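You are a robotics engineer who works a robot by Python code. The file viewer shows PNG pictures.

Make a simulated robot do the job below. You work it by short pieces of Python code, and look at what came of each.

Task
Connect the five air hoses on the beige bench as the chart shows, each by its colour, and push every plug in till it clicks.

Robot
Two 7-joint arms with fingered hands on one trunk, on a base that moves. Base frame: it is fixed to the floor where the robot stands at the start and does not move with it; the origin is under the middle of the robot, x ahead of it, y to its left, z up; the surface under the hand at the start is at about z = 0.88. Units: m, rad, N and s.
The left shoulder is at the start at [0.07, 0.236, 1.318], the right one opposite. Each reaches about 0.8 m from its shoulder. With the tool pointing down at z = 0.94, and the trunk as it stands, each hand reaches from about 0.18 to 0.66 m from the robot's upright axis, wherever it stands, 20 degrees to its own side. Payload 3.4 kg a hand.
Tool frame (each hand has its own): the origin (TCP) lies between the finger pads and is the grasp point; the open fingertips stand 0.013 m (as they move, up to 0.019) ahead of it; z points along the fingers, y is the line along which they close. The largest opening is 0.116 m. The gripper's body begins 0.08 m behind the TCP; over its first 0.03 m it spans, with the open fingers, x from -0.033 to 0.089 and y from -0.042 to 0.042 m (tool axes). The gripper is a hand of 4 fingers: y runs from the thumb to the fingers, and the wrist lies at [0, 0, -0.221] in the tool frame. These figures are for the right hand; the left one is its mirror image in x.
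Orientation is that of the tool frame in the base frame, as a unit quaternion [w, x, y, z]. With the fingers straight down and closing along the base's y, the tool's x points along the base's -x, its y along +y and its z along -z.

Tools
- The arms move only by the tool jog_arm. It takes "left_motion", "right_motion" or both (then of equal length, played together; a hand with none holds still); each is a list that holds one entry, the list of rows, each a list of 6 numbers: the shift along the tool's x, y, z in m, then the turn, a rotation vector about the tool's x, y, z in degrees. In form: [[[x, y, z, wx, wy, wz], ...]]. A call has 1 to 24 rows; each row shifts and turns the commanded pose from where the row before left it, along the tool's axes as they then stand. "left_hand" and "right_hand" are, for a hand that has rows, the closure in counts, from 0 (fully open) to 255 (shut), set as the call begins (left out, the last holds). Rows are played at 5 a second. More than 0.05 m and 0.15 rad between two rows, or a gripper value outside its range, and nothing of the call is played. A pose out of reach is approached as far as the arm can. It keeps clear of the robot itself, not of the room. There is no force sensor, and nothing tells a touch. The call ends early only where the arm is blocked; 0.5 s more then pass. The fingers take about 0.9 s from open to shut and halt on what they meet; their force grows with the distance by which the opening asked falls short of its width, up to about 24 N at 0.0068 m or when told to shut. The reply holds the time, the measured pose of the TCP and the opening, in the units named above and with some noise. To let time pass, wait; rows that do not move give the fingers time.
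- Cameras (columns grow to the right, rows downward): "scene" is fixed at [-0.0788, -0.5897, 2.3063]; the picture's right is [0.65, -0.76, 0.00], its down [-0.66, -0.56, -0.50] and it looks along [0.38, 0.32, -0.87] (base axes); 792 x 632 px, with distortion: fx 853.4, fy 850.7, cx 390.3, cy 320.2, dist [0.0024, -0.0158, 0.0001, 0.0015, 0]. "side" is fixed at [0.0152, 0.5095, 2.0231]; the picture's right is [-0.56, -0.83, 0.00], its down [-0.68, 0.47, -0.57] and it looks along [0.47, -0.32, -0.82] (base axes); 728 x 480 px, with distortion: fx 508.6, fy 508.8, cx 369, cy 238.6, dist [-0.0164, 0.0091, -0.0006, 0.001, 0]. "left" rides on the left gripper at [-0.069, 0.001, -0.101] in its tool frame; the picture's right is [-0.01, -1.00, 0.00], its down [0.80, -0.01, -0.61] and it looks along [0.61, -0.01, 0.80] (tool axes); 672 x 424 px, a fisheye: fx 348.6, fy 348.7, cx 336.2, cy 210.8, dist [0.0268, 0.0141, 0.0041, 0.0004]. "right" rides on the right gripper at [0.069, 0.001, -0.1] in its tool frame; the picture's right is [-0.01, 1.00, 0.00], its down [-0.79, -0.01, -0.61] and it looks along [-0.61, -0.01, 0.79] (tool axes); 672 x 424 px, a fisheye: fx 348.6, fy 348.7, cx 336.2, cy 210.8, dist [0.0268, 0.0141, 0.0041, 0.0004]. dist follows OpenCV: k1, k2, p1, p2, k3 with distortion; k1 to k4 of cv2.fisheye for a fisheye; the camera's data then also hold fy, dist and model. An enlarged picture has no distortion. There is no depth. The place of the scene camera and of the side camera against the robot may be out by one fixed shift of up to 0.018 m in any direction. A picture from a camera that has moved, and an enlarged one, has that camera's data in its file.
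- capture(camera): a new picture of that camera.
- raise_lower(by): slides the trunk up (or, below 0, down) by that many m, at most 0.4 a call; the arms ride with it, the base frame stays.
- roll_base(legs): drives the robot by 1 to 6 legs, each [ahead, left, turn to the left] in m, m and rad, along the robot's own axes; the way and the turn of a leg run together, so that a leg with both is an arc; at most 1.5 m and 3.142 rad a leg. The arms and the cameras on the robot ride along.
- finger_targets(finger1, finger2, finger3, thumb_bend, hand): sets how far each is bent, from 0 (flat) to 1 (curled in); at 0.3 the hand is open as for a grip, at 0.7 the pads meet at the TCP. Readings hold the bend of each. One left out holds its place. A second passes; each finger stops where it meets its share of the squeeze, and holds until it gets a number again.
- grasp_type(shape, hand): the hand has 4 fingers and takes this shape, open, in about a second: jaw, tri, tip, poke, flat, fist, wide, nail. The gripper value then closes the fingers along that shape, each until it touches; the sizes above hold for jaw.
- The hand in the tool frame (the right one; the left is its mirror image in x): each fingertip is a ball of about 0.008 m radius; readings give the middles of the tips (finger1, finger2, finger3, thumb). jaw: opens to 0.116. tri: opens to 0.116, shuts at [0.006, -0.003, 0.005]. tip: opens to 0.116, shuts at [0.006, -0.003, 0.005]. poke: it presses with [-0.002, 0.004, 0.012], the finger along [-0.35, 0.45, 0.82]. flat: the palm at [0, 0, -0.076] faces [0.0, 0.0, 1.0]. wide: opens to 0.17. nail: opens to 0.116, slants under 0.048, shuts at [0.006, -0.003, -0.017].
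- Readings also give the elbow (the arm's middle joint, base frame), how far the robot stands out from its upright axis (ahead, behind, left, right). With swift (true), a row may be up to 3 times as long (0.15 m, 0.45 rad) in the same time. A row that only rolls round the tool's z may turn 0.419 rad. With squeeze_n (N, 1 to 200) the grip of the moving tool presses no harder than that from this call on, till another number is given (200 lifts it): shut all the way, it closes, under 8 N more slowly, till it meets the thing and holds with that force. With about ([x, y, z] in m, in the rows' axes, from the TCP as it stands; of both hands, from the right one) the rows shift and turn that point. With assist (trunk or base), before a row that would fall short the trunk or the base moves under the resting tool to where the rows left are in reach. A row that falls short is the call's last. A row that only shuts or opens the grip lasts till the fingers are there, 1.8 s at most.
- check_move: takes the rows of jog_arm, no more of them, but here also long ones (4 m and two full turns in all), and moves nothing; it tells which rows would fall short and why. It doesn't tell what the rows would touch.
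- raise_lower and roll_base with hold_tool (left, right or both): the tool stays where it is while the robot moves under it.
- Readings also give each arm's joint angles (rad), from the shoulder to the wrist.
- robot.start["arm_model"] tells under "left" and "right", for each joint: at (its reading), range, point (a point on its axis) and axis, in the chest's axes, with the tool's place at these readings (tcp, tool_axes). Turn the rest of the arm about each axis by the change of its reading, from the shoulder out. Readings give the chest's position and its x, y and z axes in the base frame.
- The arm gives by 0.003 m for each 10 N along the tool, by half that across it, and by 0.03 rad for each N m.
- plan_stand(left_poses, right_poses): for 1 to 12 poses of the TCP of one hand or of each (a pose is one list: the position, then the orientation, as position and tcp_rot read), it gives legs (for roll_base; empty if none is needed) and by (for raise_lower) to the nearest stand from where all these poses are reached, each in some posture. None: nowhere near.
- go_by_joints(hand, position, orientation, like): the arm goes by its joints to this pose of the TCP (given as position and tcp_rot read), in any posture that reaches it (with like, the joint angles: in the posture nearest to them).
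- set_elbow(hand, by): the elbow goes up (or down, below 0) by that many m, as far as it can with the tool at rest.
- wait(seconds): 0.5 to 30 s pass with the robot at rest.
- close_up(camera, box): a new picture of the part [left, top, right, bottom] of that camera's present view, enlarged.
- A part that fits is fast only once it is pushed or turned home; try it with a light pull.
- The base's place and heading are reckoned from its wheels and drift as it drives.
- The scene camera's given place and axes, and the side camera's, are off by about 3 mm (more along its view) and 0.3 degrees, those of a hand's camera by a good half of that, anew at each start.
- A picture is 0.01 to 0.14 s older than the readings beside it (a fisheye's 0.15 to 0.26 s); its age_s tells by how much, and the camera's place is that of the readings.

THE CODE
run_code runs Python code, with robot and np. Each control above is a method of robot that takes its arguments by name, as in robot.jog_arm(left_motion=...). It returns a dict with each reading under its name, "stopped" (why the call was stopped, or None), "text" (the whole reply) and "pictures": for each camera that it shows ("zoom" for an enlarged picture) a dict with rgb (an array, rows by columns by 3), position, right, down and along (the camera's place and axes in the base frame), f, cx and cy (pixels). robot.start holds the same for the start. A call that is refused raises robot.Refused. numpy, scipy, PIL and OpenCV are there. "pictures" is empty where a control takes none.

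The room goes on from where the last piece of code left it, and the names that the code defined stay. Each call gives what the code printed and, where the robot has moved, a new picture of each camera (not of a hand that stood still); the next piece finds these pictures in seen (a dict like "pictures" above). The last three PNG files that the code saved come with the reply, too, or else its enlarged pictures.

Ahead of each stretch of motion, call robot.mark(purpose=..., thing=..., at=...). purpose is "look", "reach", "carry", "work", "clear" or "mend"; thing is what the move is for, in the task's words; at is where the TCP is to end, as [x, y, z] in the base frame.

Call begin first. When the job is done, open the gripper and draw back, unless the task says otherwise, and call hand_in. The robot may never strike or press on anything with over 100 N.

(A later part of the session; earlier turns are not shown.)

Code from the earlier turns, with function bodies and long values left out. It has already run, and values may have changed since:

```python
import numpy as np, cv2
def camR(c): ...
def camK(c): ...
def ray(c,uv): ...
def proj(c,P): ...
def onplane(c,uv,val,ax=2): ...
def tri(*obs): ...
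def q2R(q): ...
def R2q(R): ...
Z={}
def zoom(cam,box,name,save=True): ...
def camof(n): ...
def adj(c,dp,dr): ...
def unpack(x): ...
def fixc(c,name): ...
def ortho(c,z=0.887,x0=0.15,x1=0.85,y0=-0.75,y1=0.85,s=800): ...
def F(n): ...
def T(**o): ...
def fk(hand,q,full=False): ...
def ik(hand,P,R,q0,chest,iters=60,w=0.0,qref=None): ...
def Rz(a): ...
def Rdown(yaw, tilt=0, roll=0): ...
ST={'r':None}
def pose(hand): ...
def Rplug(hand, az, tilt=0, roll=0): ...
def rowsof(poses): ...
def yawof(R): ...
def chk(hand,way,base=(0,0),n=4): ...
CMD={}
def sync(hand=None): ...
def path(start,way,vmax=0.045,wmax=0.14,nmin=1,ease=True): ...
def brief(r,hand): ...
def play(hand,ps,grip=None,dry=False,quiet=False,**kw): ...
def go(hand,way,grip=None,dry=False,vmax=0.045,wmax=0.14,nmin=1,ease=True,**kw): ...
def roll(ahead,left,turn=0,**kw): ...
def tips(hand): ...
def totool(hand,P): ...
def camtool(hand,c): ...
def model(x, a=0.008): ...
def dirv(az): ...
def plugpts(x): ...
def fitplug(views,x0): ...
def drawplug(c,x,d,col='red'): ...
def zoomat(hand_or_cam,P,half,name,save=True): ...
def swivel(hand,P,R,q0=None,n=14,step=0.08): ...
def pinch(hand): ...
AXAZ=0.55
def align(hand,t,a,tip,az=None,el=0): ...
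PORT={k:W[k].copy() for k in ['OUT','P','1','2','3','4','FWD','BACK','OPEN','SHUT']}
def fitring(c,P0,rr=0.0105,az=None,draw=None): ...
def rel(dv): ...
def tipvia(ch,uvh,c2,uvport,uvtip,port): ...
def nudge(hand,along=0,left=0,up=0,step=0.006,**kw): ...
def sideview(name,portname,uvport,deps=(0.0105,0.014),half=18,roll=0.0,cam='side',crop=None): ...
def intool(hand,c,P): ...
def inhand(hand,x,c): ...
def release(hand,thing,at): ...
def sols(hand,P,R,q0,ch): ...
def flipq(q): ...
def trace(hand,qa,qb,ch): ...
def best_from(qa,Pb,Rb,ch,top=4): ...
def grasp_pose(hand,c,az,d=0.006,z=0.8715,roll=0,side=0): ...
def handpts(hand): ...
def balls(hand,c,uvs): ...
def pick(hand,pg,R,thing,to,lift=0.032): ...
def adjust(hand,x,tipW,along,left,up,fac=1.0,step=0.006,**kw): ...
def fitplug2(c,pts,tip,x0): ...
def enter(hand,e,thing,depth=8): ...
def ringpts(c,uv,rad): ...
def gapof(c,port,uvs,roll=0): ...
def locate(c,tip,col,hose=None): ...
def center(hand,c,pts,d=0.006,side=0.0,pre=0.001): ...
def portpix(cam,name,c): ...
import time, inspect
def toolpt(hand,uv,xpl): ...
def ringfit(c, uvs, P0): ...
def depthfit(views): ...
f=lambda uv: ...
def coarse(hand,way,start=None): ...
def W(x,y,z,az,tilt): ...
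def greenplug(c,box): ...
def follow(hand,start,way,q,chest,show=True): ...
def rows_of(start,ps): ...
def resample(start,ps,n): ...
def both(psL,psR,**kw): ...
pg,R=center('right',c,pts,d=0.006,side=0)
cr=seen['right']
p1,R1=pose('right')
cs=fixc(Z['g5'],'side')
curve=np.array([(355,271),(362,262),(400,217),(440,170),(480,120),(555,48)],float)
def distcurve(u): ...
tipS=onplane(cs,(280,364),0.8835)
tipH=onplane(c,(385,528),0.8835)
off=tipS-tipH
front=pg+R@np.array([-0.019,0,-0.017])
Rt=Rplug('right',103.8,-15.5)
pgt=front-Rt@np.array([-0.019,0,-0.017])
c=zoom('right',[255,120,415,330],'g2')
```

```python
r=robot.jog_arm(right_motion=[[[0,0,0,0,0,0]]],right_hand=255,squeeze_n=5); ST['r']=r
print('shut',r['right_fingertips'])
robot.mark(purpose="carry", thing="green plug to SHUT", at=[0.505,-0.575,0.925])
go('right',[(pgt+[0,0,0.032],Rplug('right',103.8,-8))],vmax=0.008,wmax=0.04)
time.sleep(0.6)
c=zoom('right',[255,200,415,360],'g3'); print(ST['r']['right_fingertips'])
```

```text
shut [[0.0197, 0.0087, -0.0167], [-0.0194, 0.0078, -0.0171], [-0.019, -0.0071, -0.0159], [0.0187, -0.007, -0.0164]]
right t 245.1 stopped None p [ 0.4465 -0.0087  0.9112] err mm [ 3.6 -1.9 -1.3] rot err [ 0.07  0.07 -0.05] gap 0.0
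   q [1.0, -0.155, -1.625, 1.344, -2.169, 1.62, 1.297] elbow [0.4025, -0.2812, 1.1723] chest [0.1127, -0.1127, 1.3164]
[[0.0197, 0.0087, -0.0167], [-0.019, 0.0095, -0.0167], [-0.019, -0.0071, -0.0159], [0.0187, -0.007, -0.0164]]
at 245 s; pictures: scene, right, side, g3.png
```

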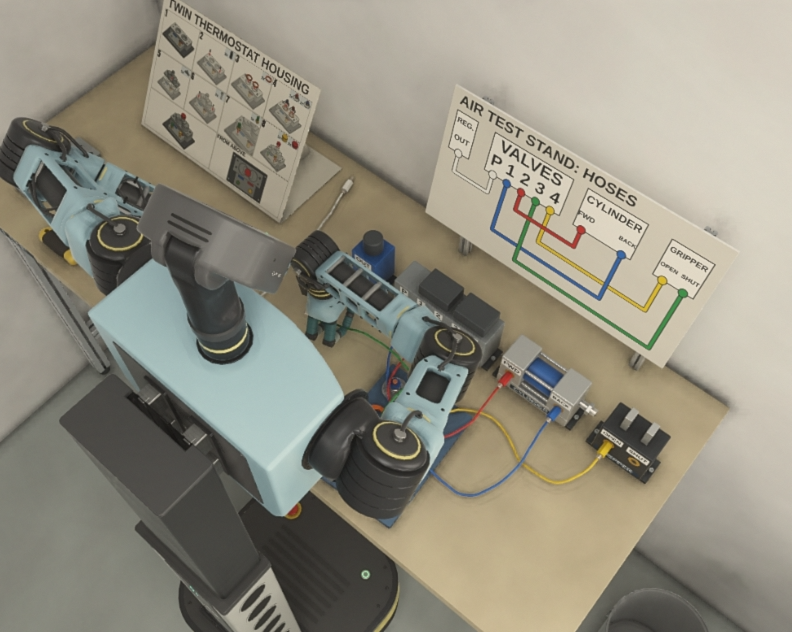

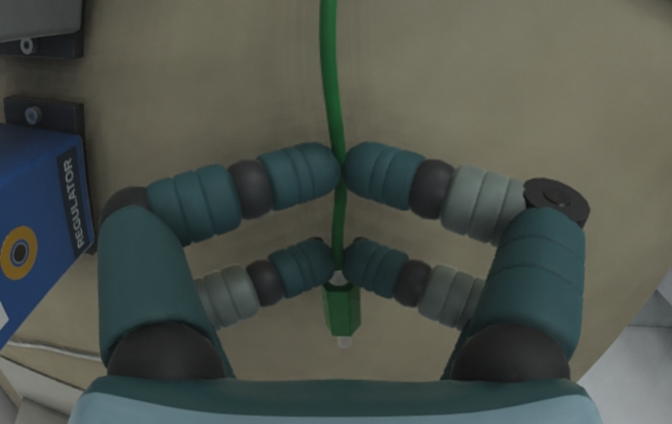

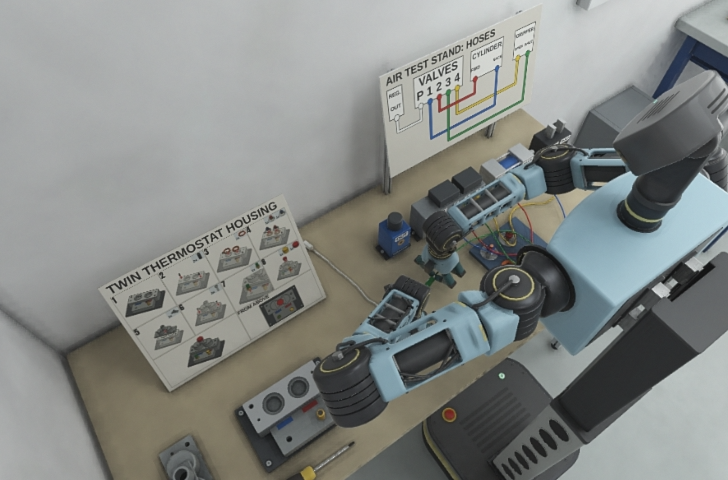

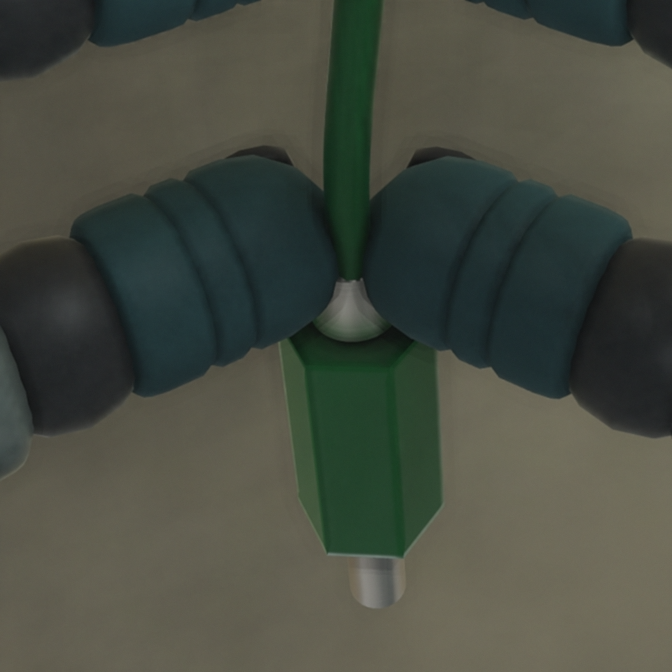

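```python
c=Z['g3']; p1,R1=pose('right')
pts=dict(rtl=(309,369),rtr=(394,371),fl=(299,497),ftl=(327,553),ftr=(402,556),fr=(442,505))
x4=fitplug([(c,pts)],np.array([*(p1+R1@[-0.038,0,-0.014]),np.radians(104),0,0.]))
t_,a_=inhand('right',x4,c); print(t_,a_, proj(c,p1+R1@t_))
ppS,RRS=align('right',t_,a_,PORT['SHUT']+[0,0.001,0.001]-0.014*dirv(AXAZ)); print(ppS,np.round(RRS,3))
def WR(x,y,z,az,tilt=0): return (np.array([x,y,z]),Rplug('right',az,tilt))
wS=[WR(0.45,-0.03,1.02,100,0),WR(0.455,-0.14,1.17,85,8),WR(0.465,-0.33,1.22,55,10),WR(0.48,-0.52,1.12,15,3),(ppS+[-0.003,0,0.07],RRS),(ppS,RRS)]
print(go('right',wS,dry=True))
follow('right',CMD['right'],wS,np.array(ST['r']['right_joint angles']),np.array(ST['r']['chest position']))
zoom('right',[290,110,400,220],'g1')
```

```text
plug [0.4333 0.0322 0.9205] ypr [106.3943   3.538    6.1052] res 0.8
[-0.068   0.0037 -0.0176] [-0.996   0.0459 -0.0761] [369.7833 588.563 ]
[ 0.4868 -0.5754  0.9271] [[-0.996  0.036 -0.076]
 [ 0.036  0.999  0.001]
 [ 0.076 -0.002 -0.997]]
22 rows: every row is in reach
every row is in reach
right fingertips at the last pose, as now bent (base frame): [[0.472, -0.567, 0.942], [0.51, -0.569, 0.94], [0.51, -0.586, 0.939], [0.472, -0.583, 0.942]]
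   [ 0.45 -0.03  1.02] [ 1.1   0.03 -1.4   1.69 -2.03  1.76  1.4 ] 0.0 [ 0.43 -0.33  1.2 ]
   [ 0.455 -0.14   1.17 ] [ 1.18  0.39 -0.97  2.11 -1.69  1.99  1.66] 0.0 [ 0.43 -0.43  1.23]
   [ 0.465 -0.33   1.22 ] [ 1.05  1.05 -0.54  2.29 -1.41  1.99  1.76] 0.0 [ 0.32 -0.58  1.26]
   [ 0.48 -0.52  1.12] [ 0.55  1.75 -0.56  2.09 -1.44  1.45  1.73] 0.0001 [ 0.18 -0.62  1.36]
   [ 0.484 -0.575  0.997] [ 0.4   1.53 -0.68  1.79 -1.65  1.38  1.86] 0.0 [ 0.21 -0.62  1.3 ]
   [ 0.487 -0.575  0.927] [ 0.36  1.39 -0.74  1.67 -1.77  1.29  1.84] 0.0 [ 0.22 -0.61  1.26]
at 245 s; pictures: scene, side, g1.png
```

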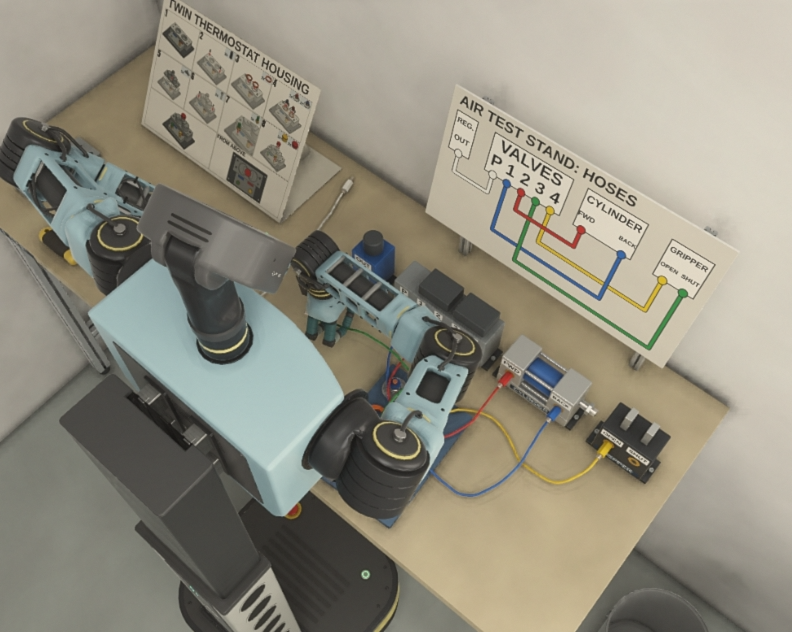

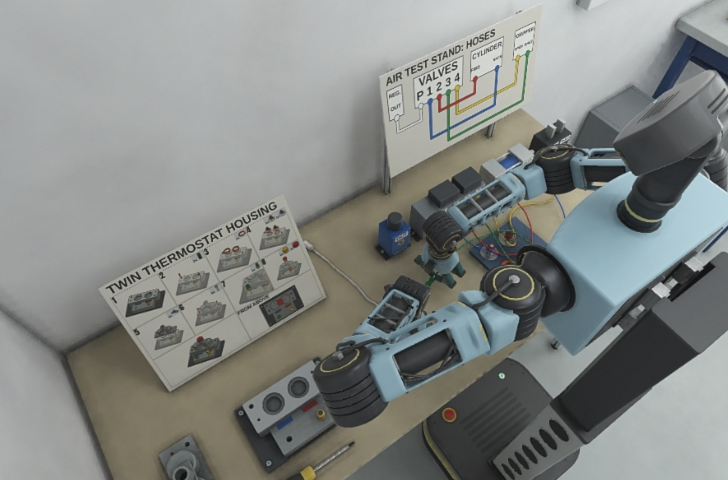

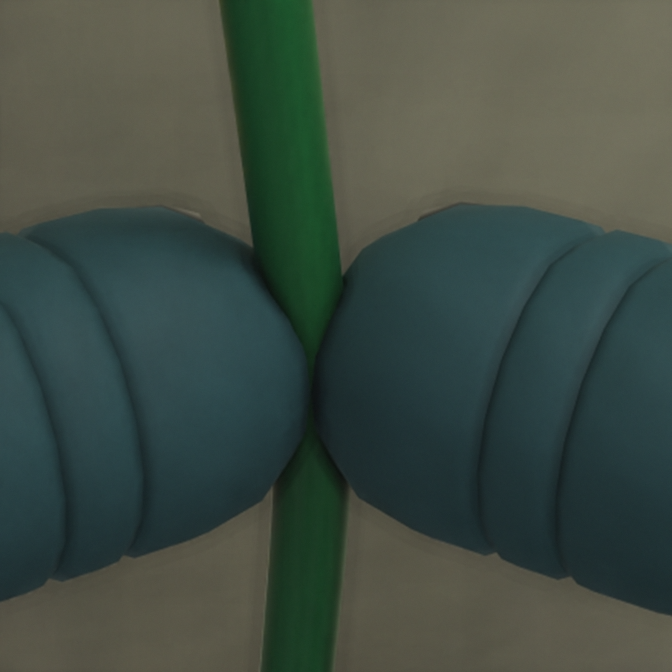

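```python
wS1=[WR(0.447,-0.03,1.02,100,0),WR(0.44,-0.14,1.16,85,8),WR(0.445,-0.30,1.215,58,10),WR(0.46,-0.43,1.185,32,7)]
s=go('right',wS1,dry=True)
if 'every' in s:
    go('right',wS1,vmax=0.04)
    time.sleep(0.4)
    zoomat('side',np.array([0.42,-0.27,1.0]),70,'g5'); zoomat('scene',np.array([0.42,-0.27,1.0]),110,'g4')
```

```text
15 rows: every row is in reach
right t 249.7 stopped None p [ 0.4644 -0.431   1.1814] err mm [ 4.4 -1.  -3.6] rot err [-0.07  0.3  -0.02] gap 0.0
   q [1.323, 1.574, -1.005, 2.299, -1.377, 1.689, 1.756] elbow [0.2038, -0.6255, 1.3256] chest [0.1118, -0.1157, 1.3158]
at 251 s; pictures: scene, right, side, g5.png, g4.png
```

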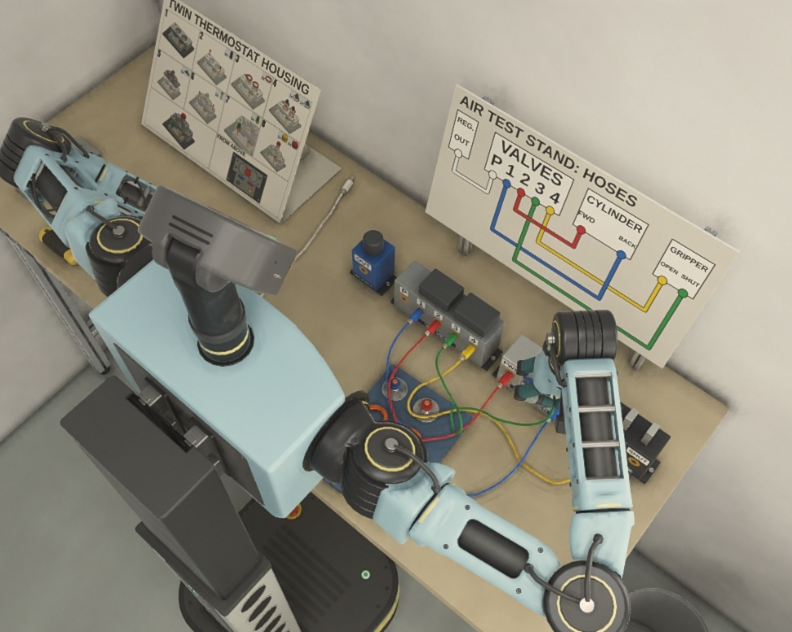

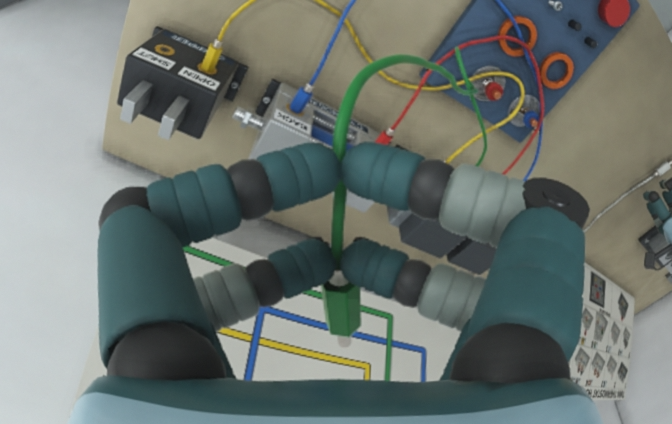

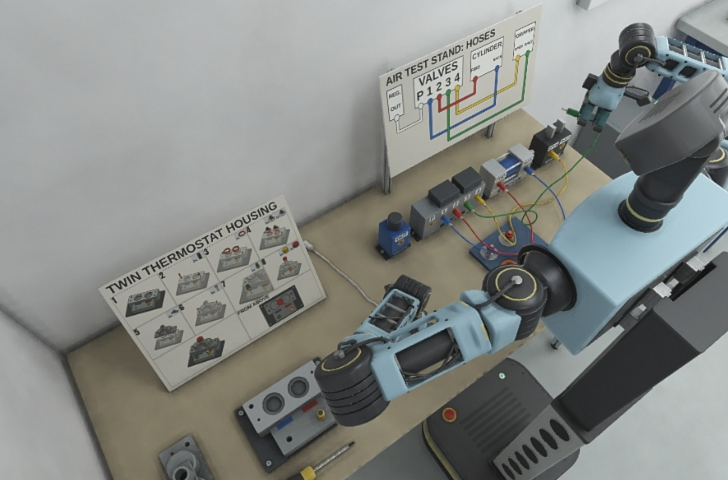

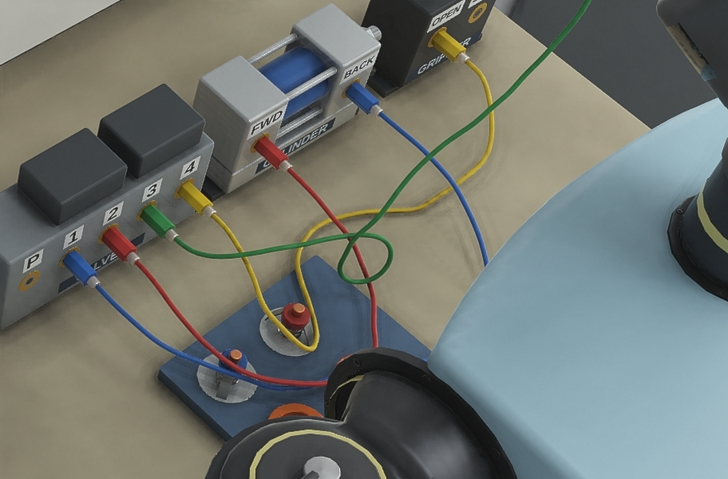

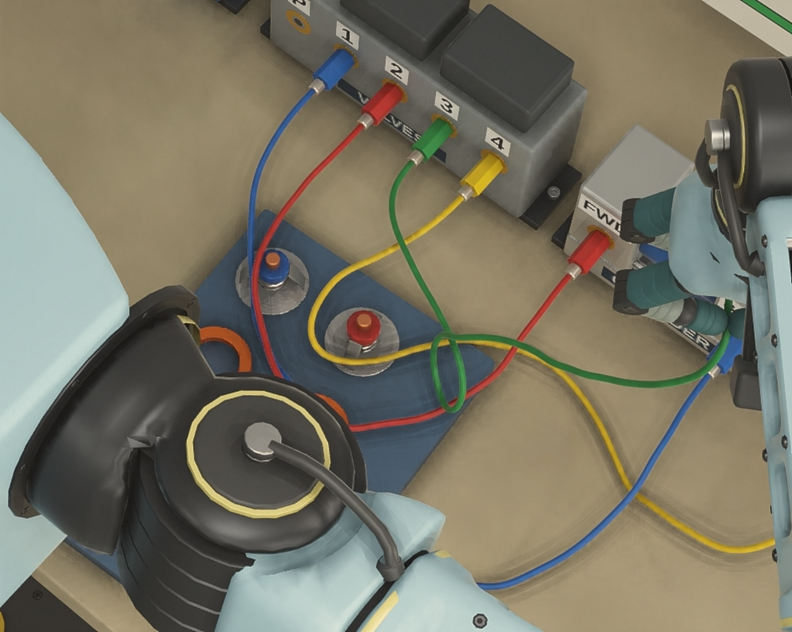

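```python
wS2=[WR(0.475,-0.52,1.10,12,2),(ppS+[-0.003,0.003,0.065],RRS),(ppS,RRS)]
s=go('right',wS2,dry=True)
if 'every' in s:
    go('right',wS2,vmax=0.04)
    time.sleep(0.8)
    c=zoom('right',[255,230,415,390],'g3'); zoomat('scene',PORT['SHUT']-[0.012,0,0],28,'g4'); zoomat('side',PORT['SHUT']-[0.012,0,0],18,'g5')
```

```text
8 rows: every row is in reach
right t 255.0 stopped None p [ 0.4895 -0.5774  0.925 ] err mm [ 2.7 -2.  -2.1] rot err [-0.09  0.22  0.03] gap 0.0
   q [0.876, 1.429, -1.335, 1.665, -1.695, 1.206, 1.854] elbow [0.2349, -0.6201, 1.2805] chest [0.1119, -0.1161, 1.3158]
at 257 s; pictures: scene, right, side, g3.png, g4.png, g5.png
```

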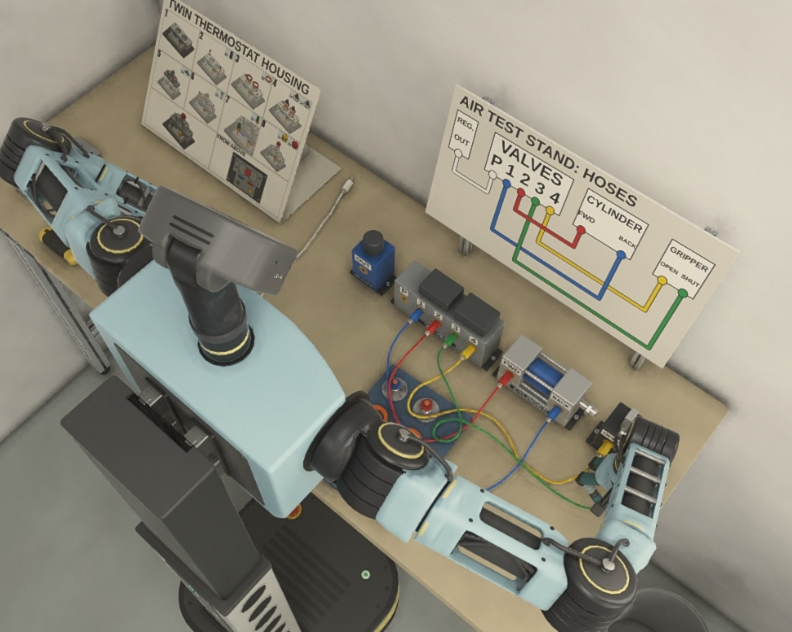

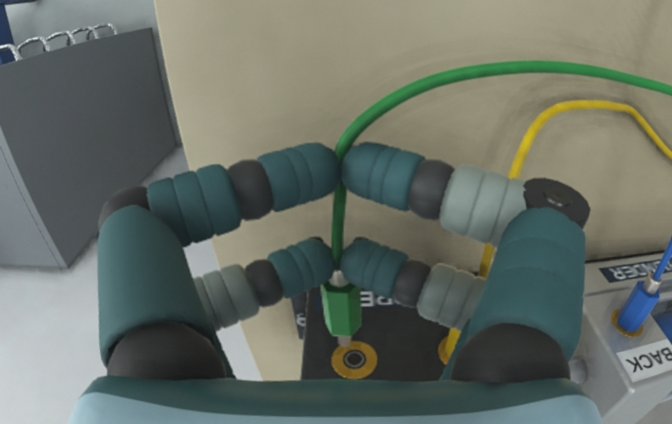

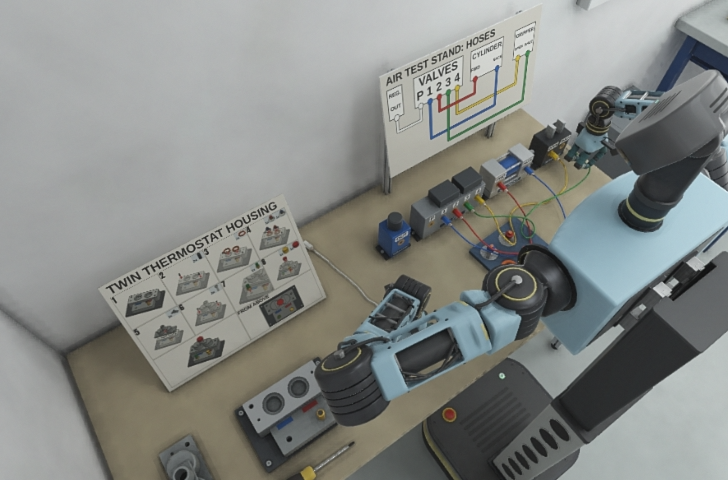

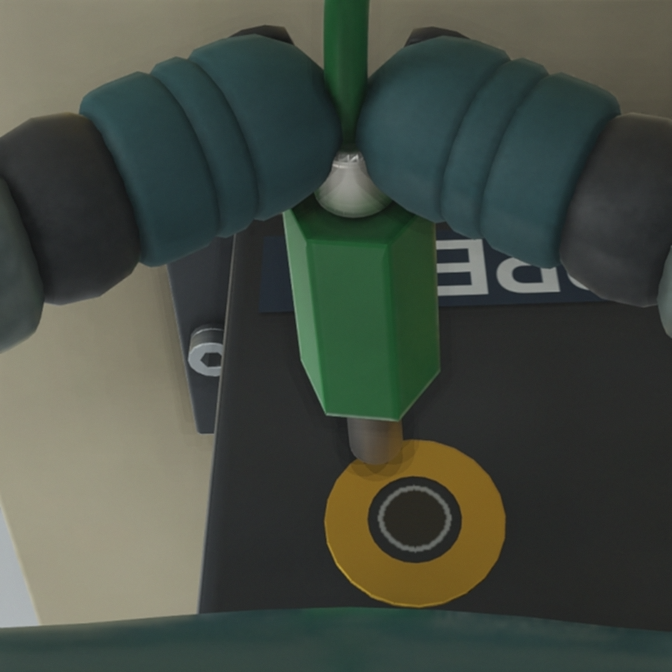

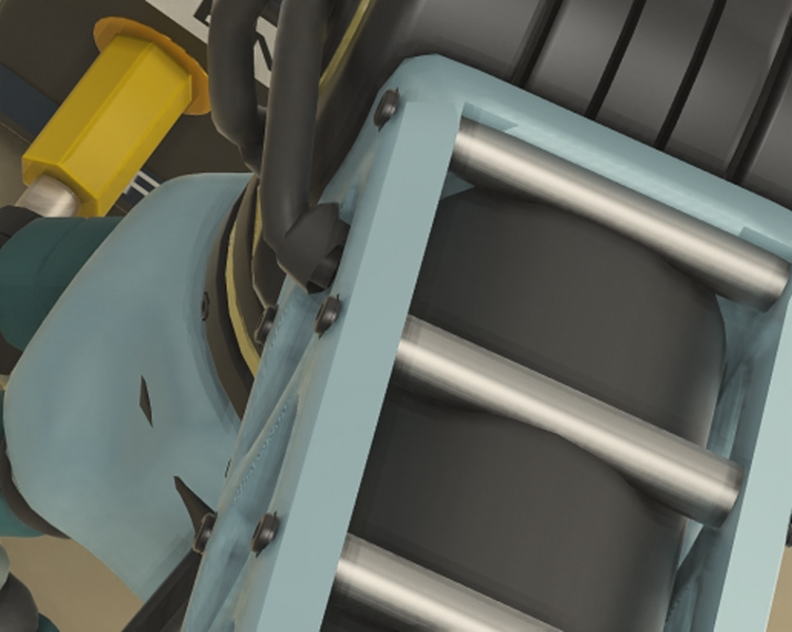

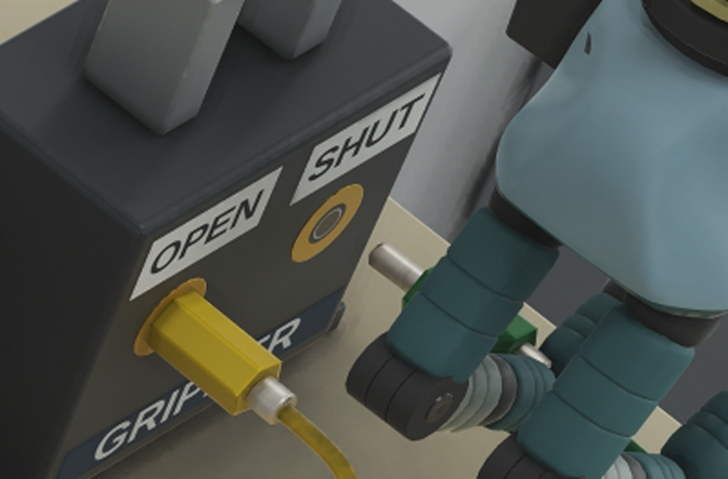

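```python
c=Z['g3']; p1,R1=pose('right')
port=fitring(c,onplane(c,(415,519),0.570,0)); print('port',port)
pts=dict(rtl=(306,238),rtr=(389,243),fl=(301,358),ftl=(326,414),ftr=(399,419),fr=(440,370))
xa=fitplug([(c,pts)],np.array([*(p1+R1@[-0.038,0,-0.014]),0,0,0.1])); t_,a_=inhand('right',xa,c); print(t_,a_, 'tip px',proj(c,p1+R1@t_), 'e',rel(p1+R1@t_-port))
tp=tipvia(c,(376,441),fixc(Z['g5'],'side'),(327,223),(378,254),port)
x5=fitplug2(c,pts,tp,xa)
e=rel(tp-port)
if abs(e[1])<7 and abs(e[2])<5:
    adjust('right',x5,tp,-e[0]-3.0,-e[1],-e[2],fac=0.8)
    time.sleep(0.7)
    c=zoom('right',[255,230,415,390],'g3'); zoomat('side',PORT['SHUT']-[0.006,0,0],14,'g5')
```

```text
ring [ 0.5694 -0.573   0.9399] inl 108 / 110 uv [413.9948 518.3818]
port [ 0.5694 -0.573   0.9399]
plug [ 0.5306 -0.5774  0.9389] ypr [0.8685 1.227  7.9027] res 0.8
[-0.0662  0.0036 -0.0187] [-0.997   0.0511 -0.0586] tip px [382.5837 440.518 ] e [-12.4  -3.1  -1.6]
tip-port (along,left,up) mm [-12.3  -3.9  -1.7] [0.0, 0.0]
plug [ 0.5304 -0.5774  0.939 ] ypr [0.8663 1.3308 7.8996] res 0.8
right t 257.8 stopped None p [ 0.4996 -0.5719  0.9254] err mm [ 3.3 -0.8 -2.2] rot err [-0.24  0.26  0.17] gap 0.0
   q [0.881, 1.412, -1.328, 1.66, -1.707, 1.203, 1.868] elbow [0.2375, -0.6158, 1.2749] chest [0.1122, -0.1161, 1.3158]
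at 260 s; pictures: scene, right, side, g3.png, g5.png
```

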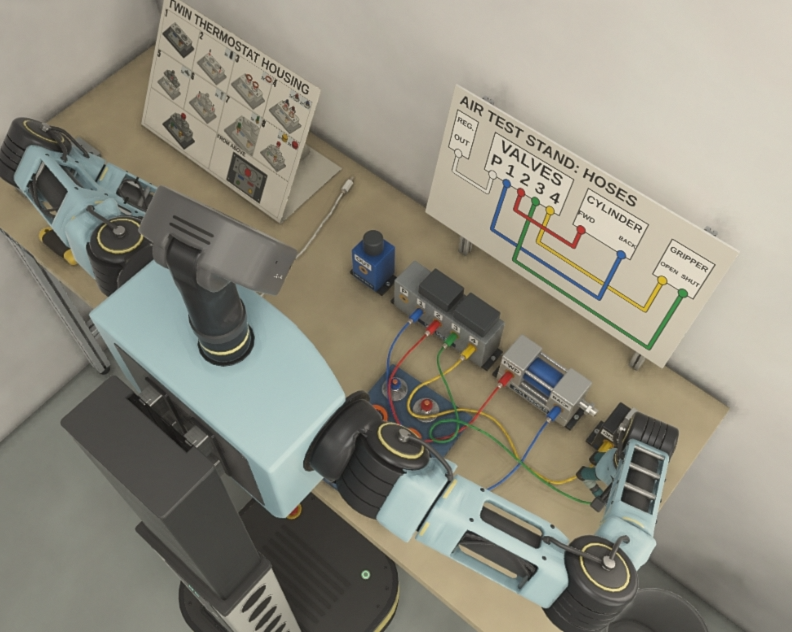

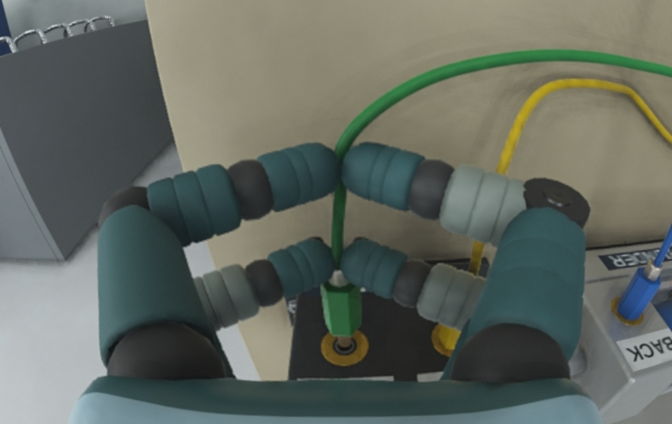

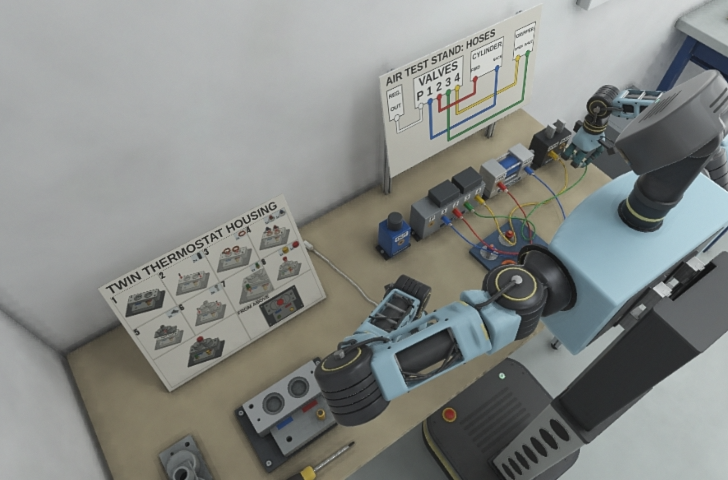

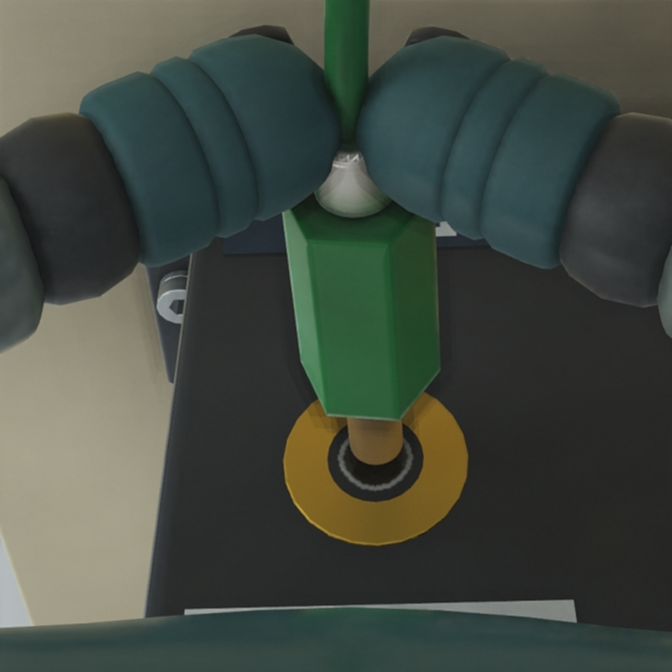

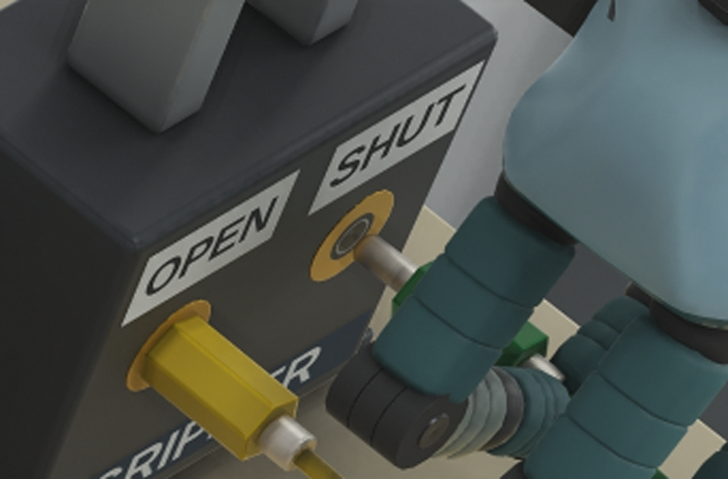

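```python
c=Z['g3']
port=fitring(c,onplane(c,(376,460),0.5694,0))
tp=tipvia(c,(376,441),fixc(Z['g5'],'side'),(352,236),(366,247),port)
e=rel(tp-port); print('e',e)
if abs(e[1])<1.6 and abs(e[2])<1.6:
    enter('right',e*[1,1,0.8],'push green plug into SHUT')
    time.sleep(0.5)
    c=zoom('right',[255,230,415,390],'g3'); zoomat('side',PORT['SHUT']-[0.006,0,0],14,'g5')
```

```text
ring [ 0.5697 -0.5735  0.939 ] inl 93 / 93 uv [374.8093 457.6382]
tip-port (along,left,up) mm [-3.7  0.3  0.4] [0.0, 0.0]
e [-3.7  0.3  0.4]
right t 261.1 stopped None p [ 0.5095 -0.573   0.9236] err mm [ 1.5 -1.7 -3.7] rot err [-0.24  0.26  0.17] gap 0.0
   q [0.89, 1.374, -1.319, 1.613, -1.709, 1.218, 1.855] elbow [0.2476, -0.6147, 1.2694] chest [0.1115, -0.1161, 1.3158]
at 261 s; pictures: scene, right, side, g3.png, g5.png
```

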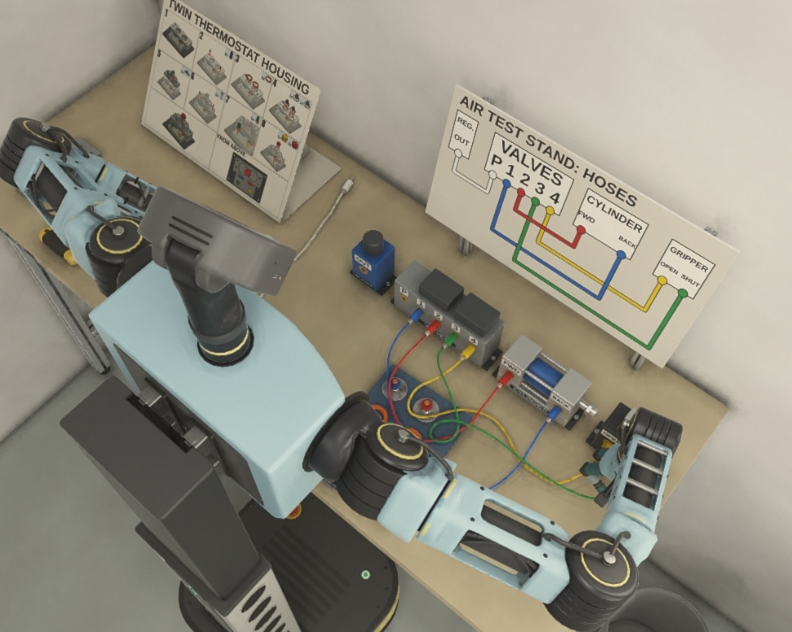

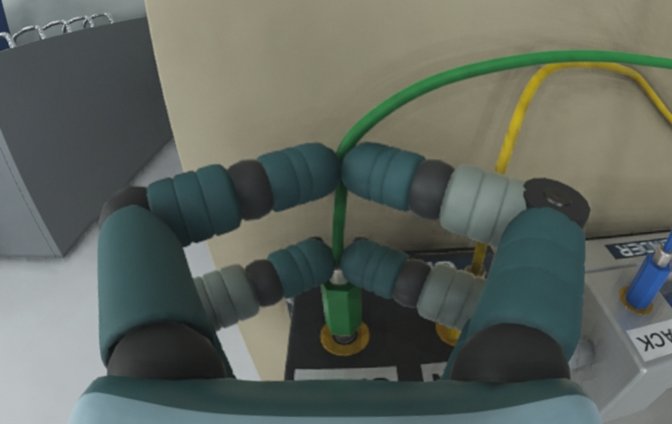

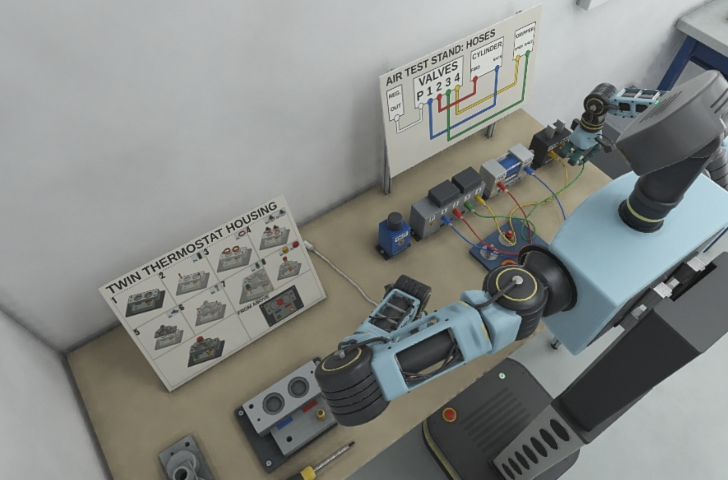

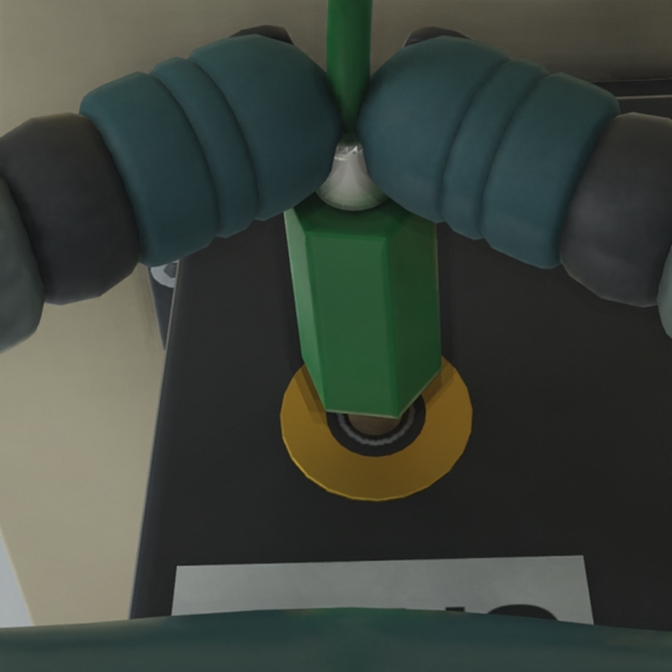

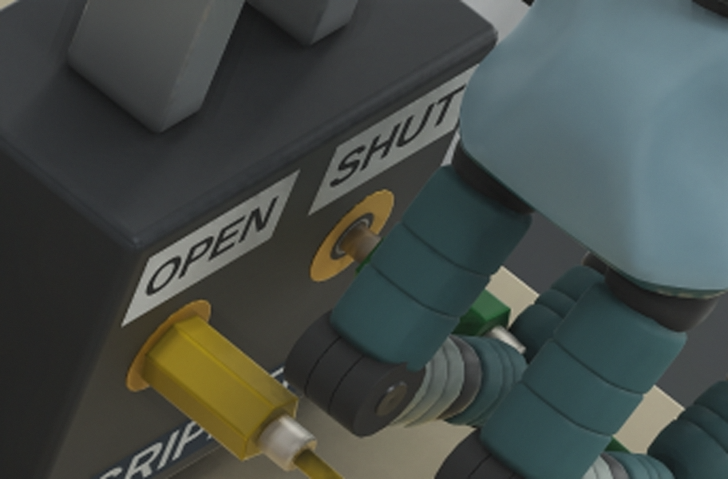

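```python
nudge('right',16.5,0.3,0,step=0.0023,grip=255,squeeze_n=10)
time.sleep(0.5)
c=zoom('right',[255,230,415,390],'g3'); zoomat('side',PORT['SHUT']-[0.006,0,0],14,'g5')
```

```text
right t 263.3 stopped None p [ 0.5177 -0.5733  0.9243] err mm [-6.8 -2.5 -3. ] rot err [-0.35  0.03  0.28] gap 0.0
   q [0.951, 1.328, -1.372, 1.553, -1.703, 1.223, 1.841] elbow [0.2584, -0.612, 1.2666] chest [0.1066, -0.1143, 1.318]
   tips [[0.019, 0.0067, -0.017], [-0.0184, 0.0084, -0.0173], [-0.019, -0.0071, -0.0159], [0.0191, -0.0061, -0.0169]]
at 263 s; pictures: scene, right, left, side, g3.png, g5.png
```

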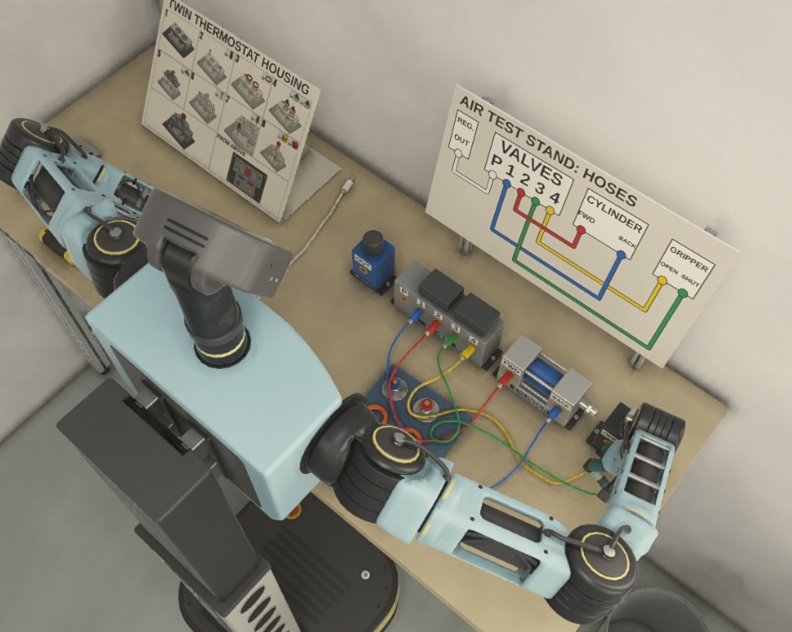

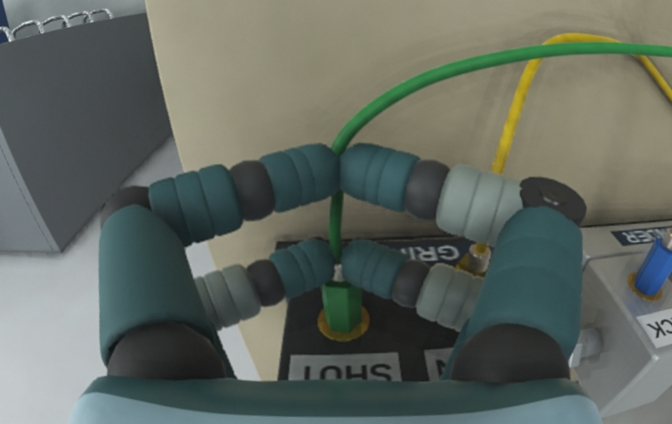

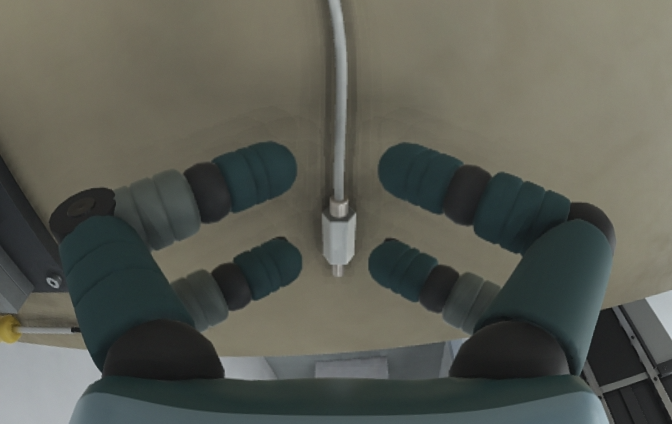

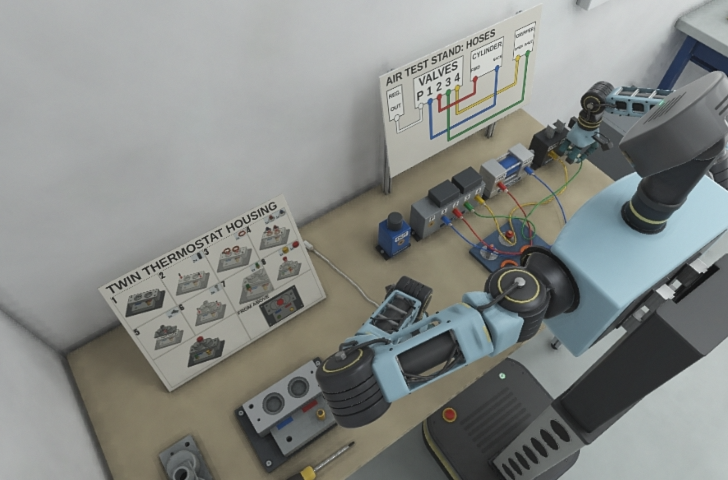

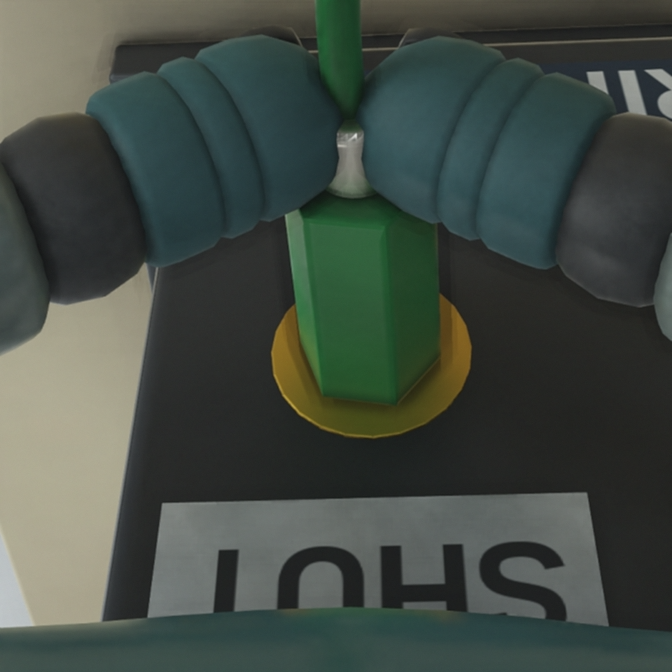

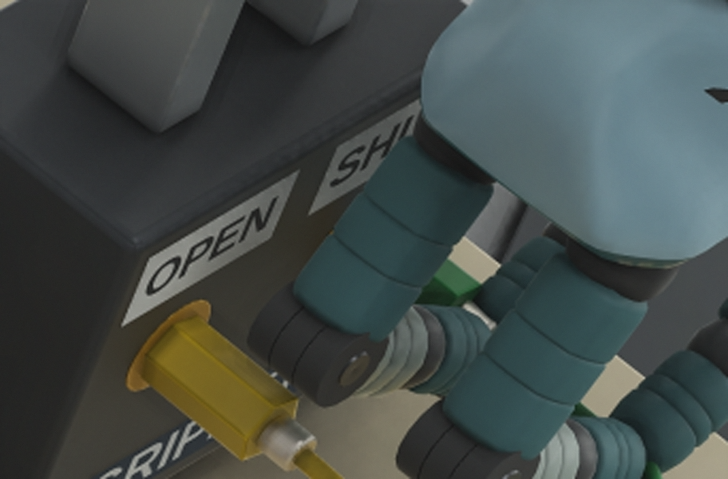

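```python
c=Z['g3']
port=fitring(c,onplane(c,(371,357),0.5694,0))
g=gapof(c,port,dict(l=(300,345),tl=(323,400),tr=(396,405),r=(440,358)),roll=np.radians(8)); print(g)
if np.mean(g)<0.8:
    robot.mark(purpose="work", thing="green plug in SHUT: light pull test", at=[0.514,-0.573,0.924])
    nudge('right',-14,0,0,step=0.004)
    time.sleep(0.6)
    c=zoom('right',[255,230,415,390],'g3')
    zoom('left',[255,150,415,310],'g2')
```

```text
ring [ 0.5696 -0.5733  0.9399] inl 79 / 79 uv [370.4679 349.514 ]
[-0.2, -0.1, 0.2, -0.4]
right t 264.6 stopped None p [ 0.5149 -0.573   0.9257] err mm [ 4.4 -2.1 -1.6] rot err [-0.12  0.14  0.28] gap 0.0
   q [0.941, 1.363, -1.374, 1.597, -1.702, 1.211, 1.852] elbow [0.2507, -0.6115, 1.2713] chest [0.1128, -0.1152, 1.3179]
   tips [[0.0189, 0.0078, -0.0174], [-0.0192, 0.0075, -0.0158], [-0.019, -0.0071, -0.0159], [0.0191, -0.0061, -0.0169]]
at 265 s; pictures: scene, right, left, side, g3.png, g2.png
```

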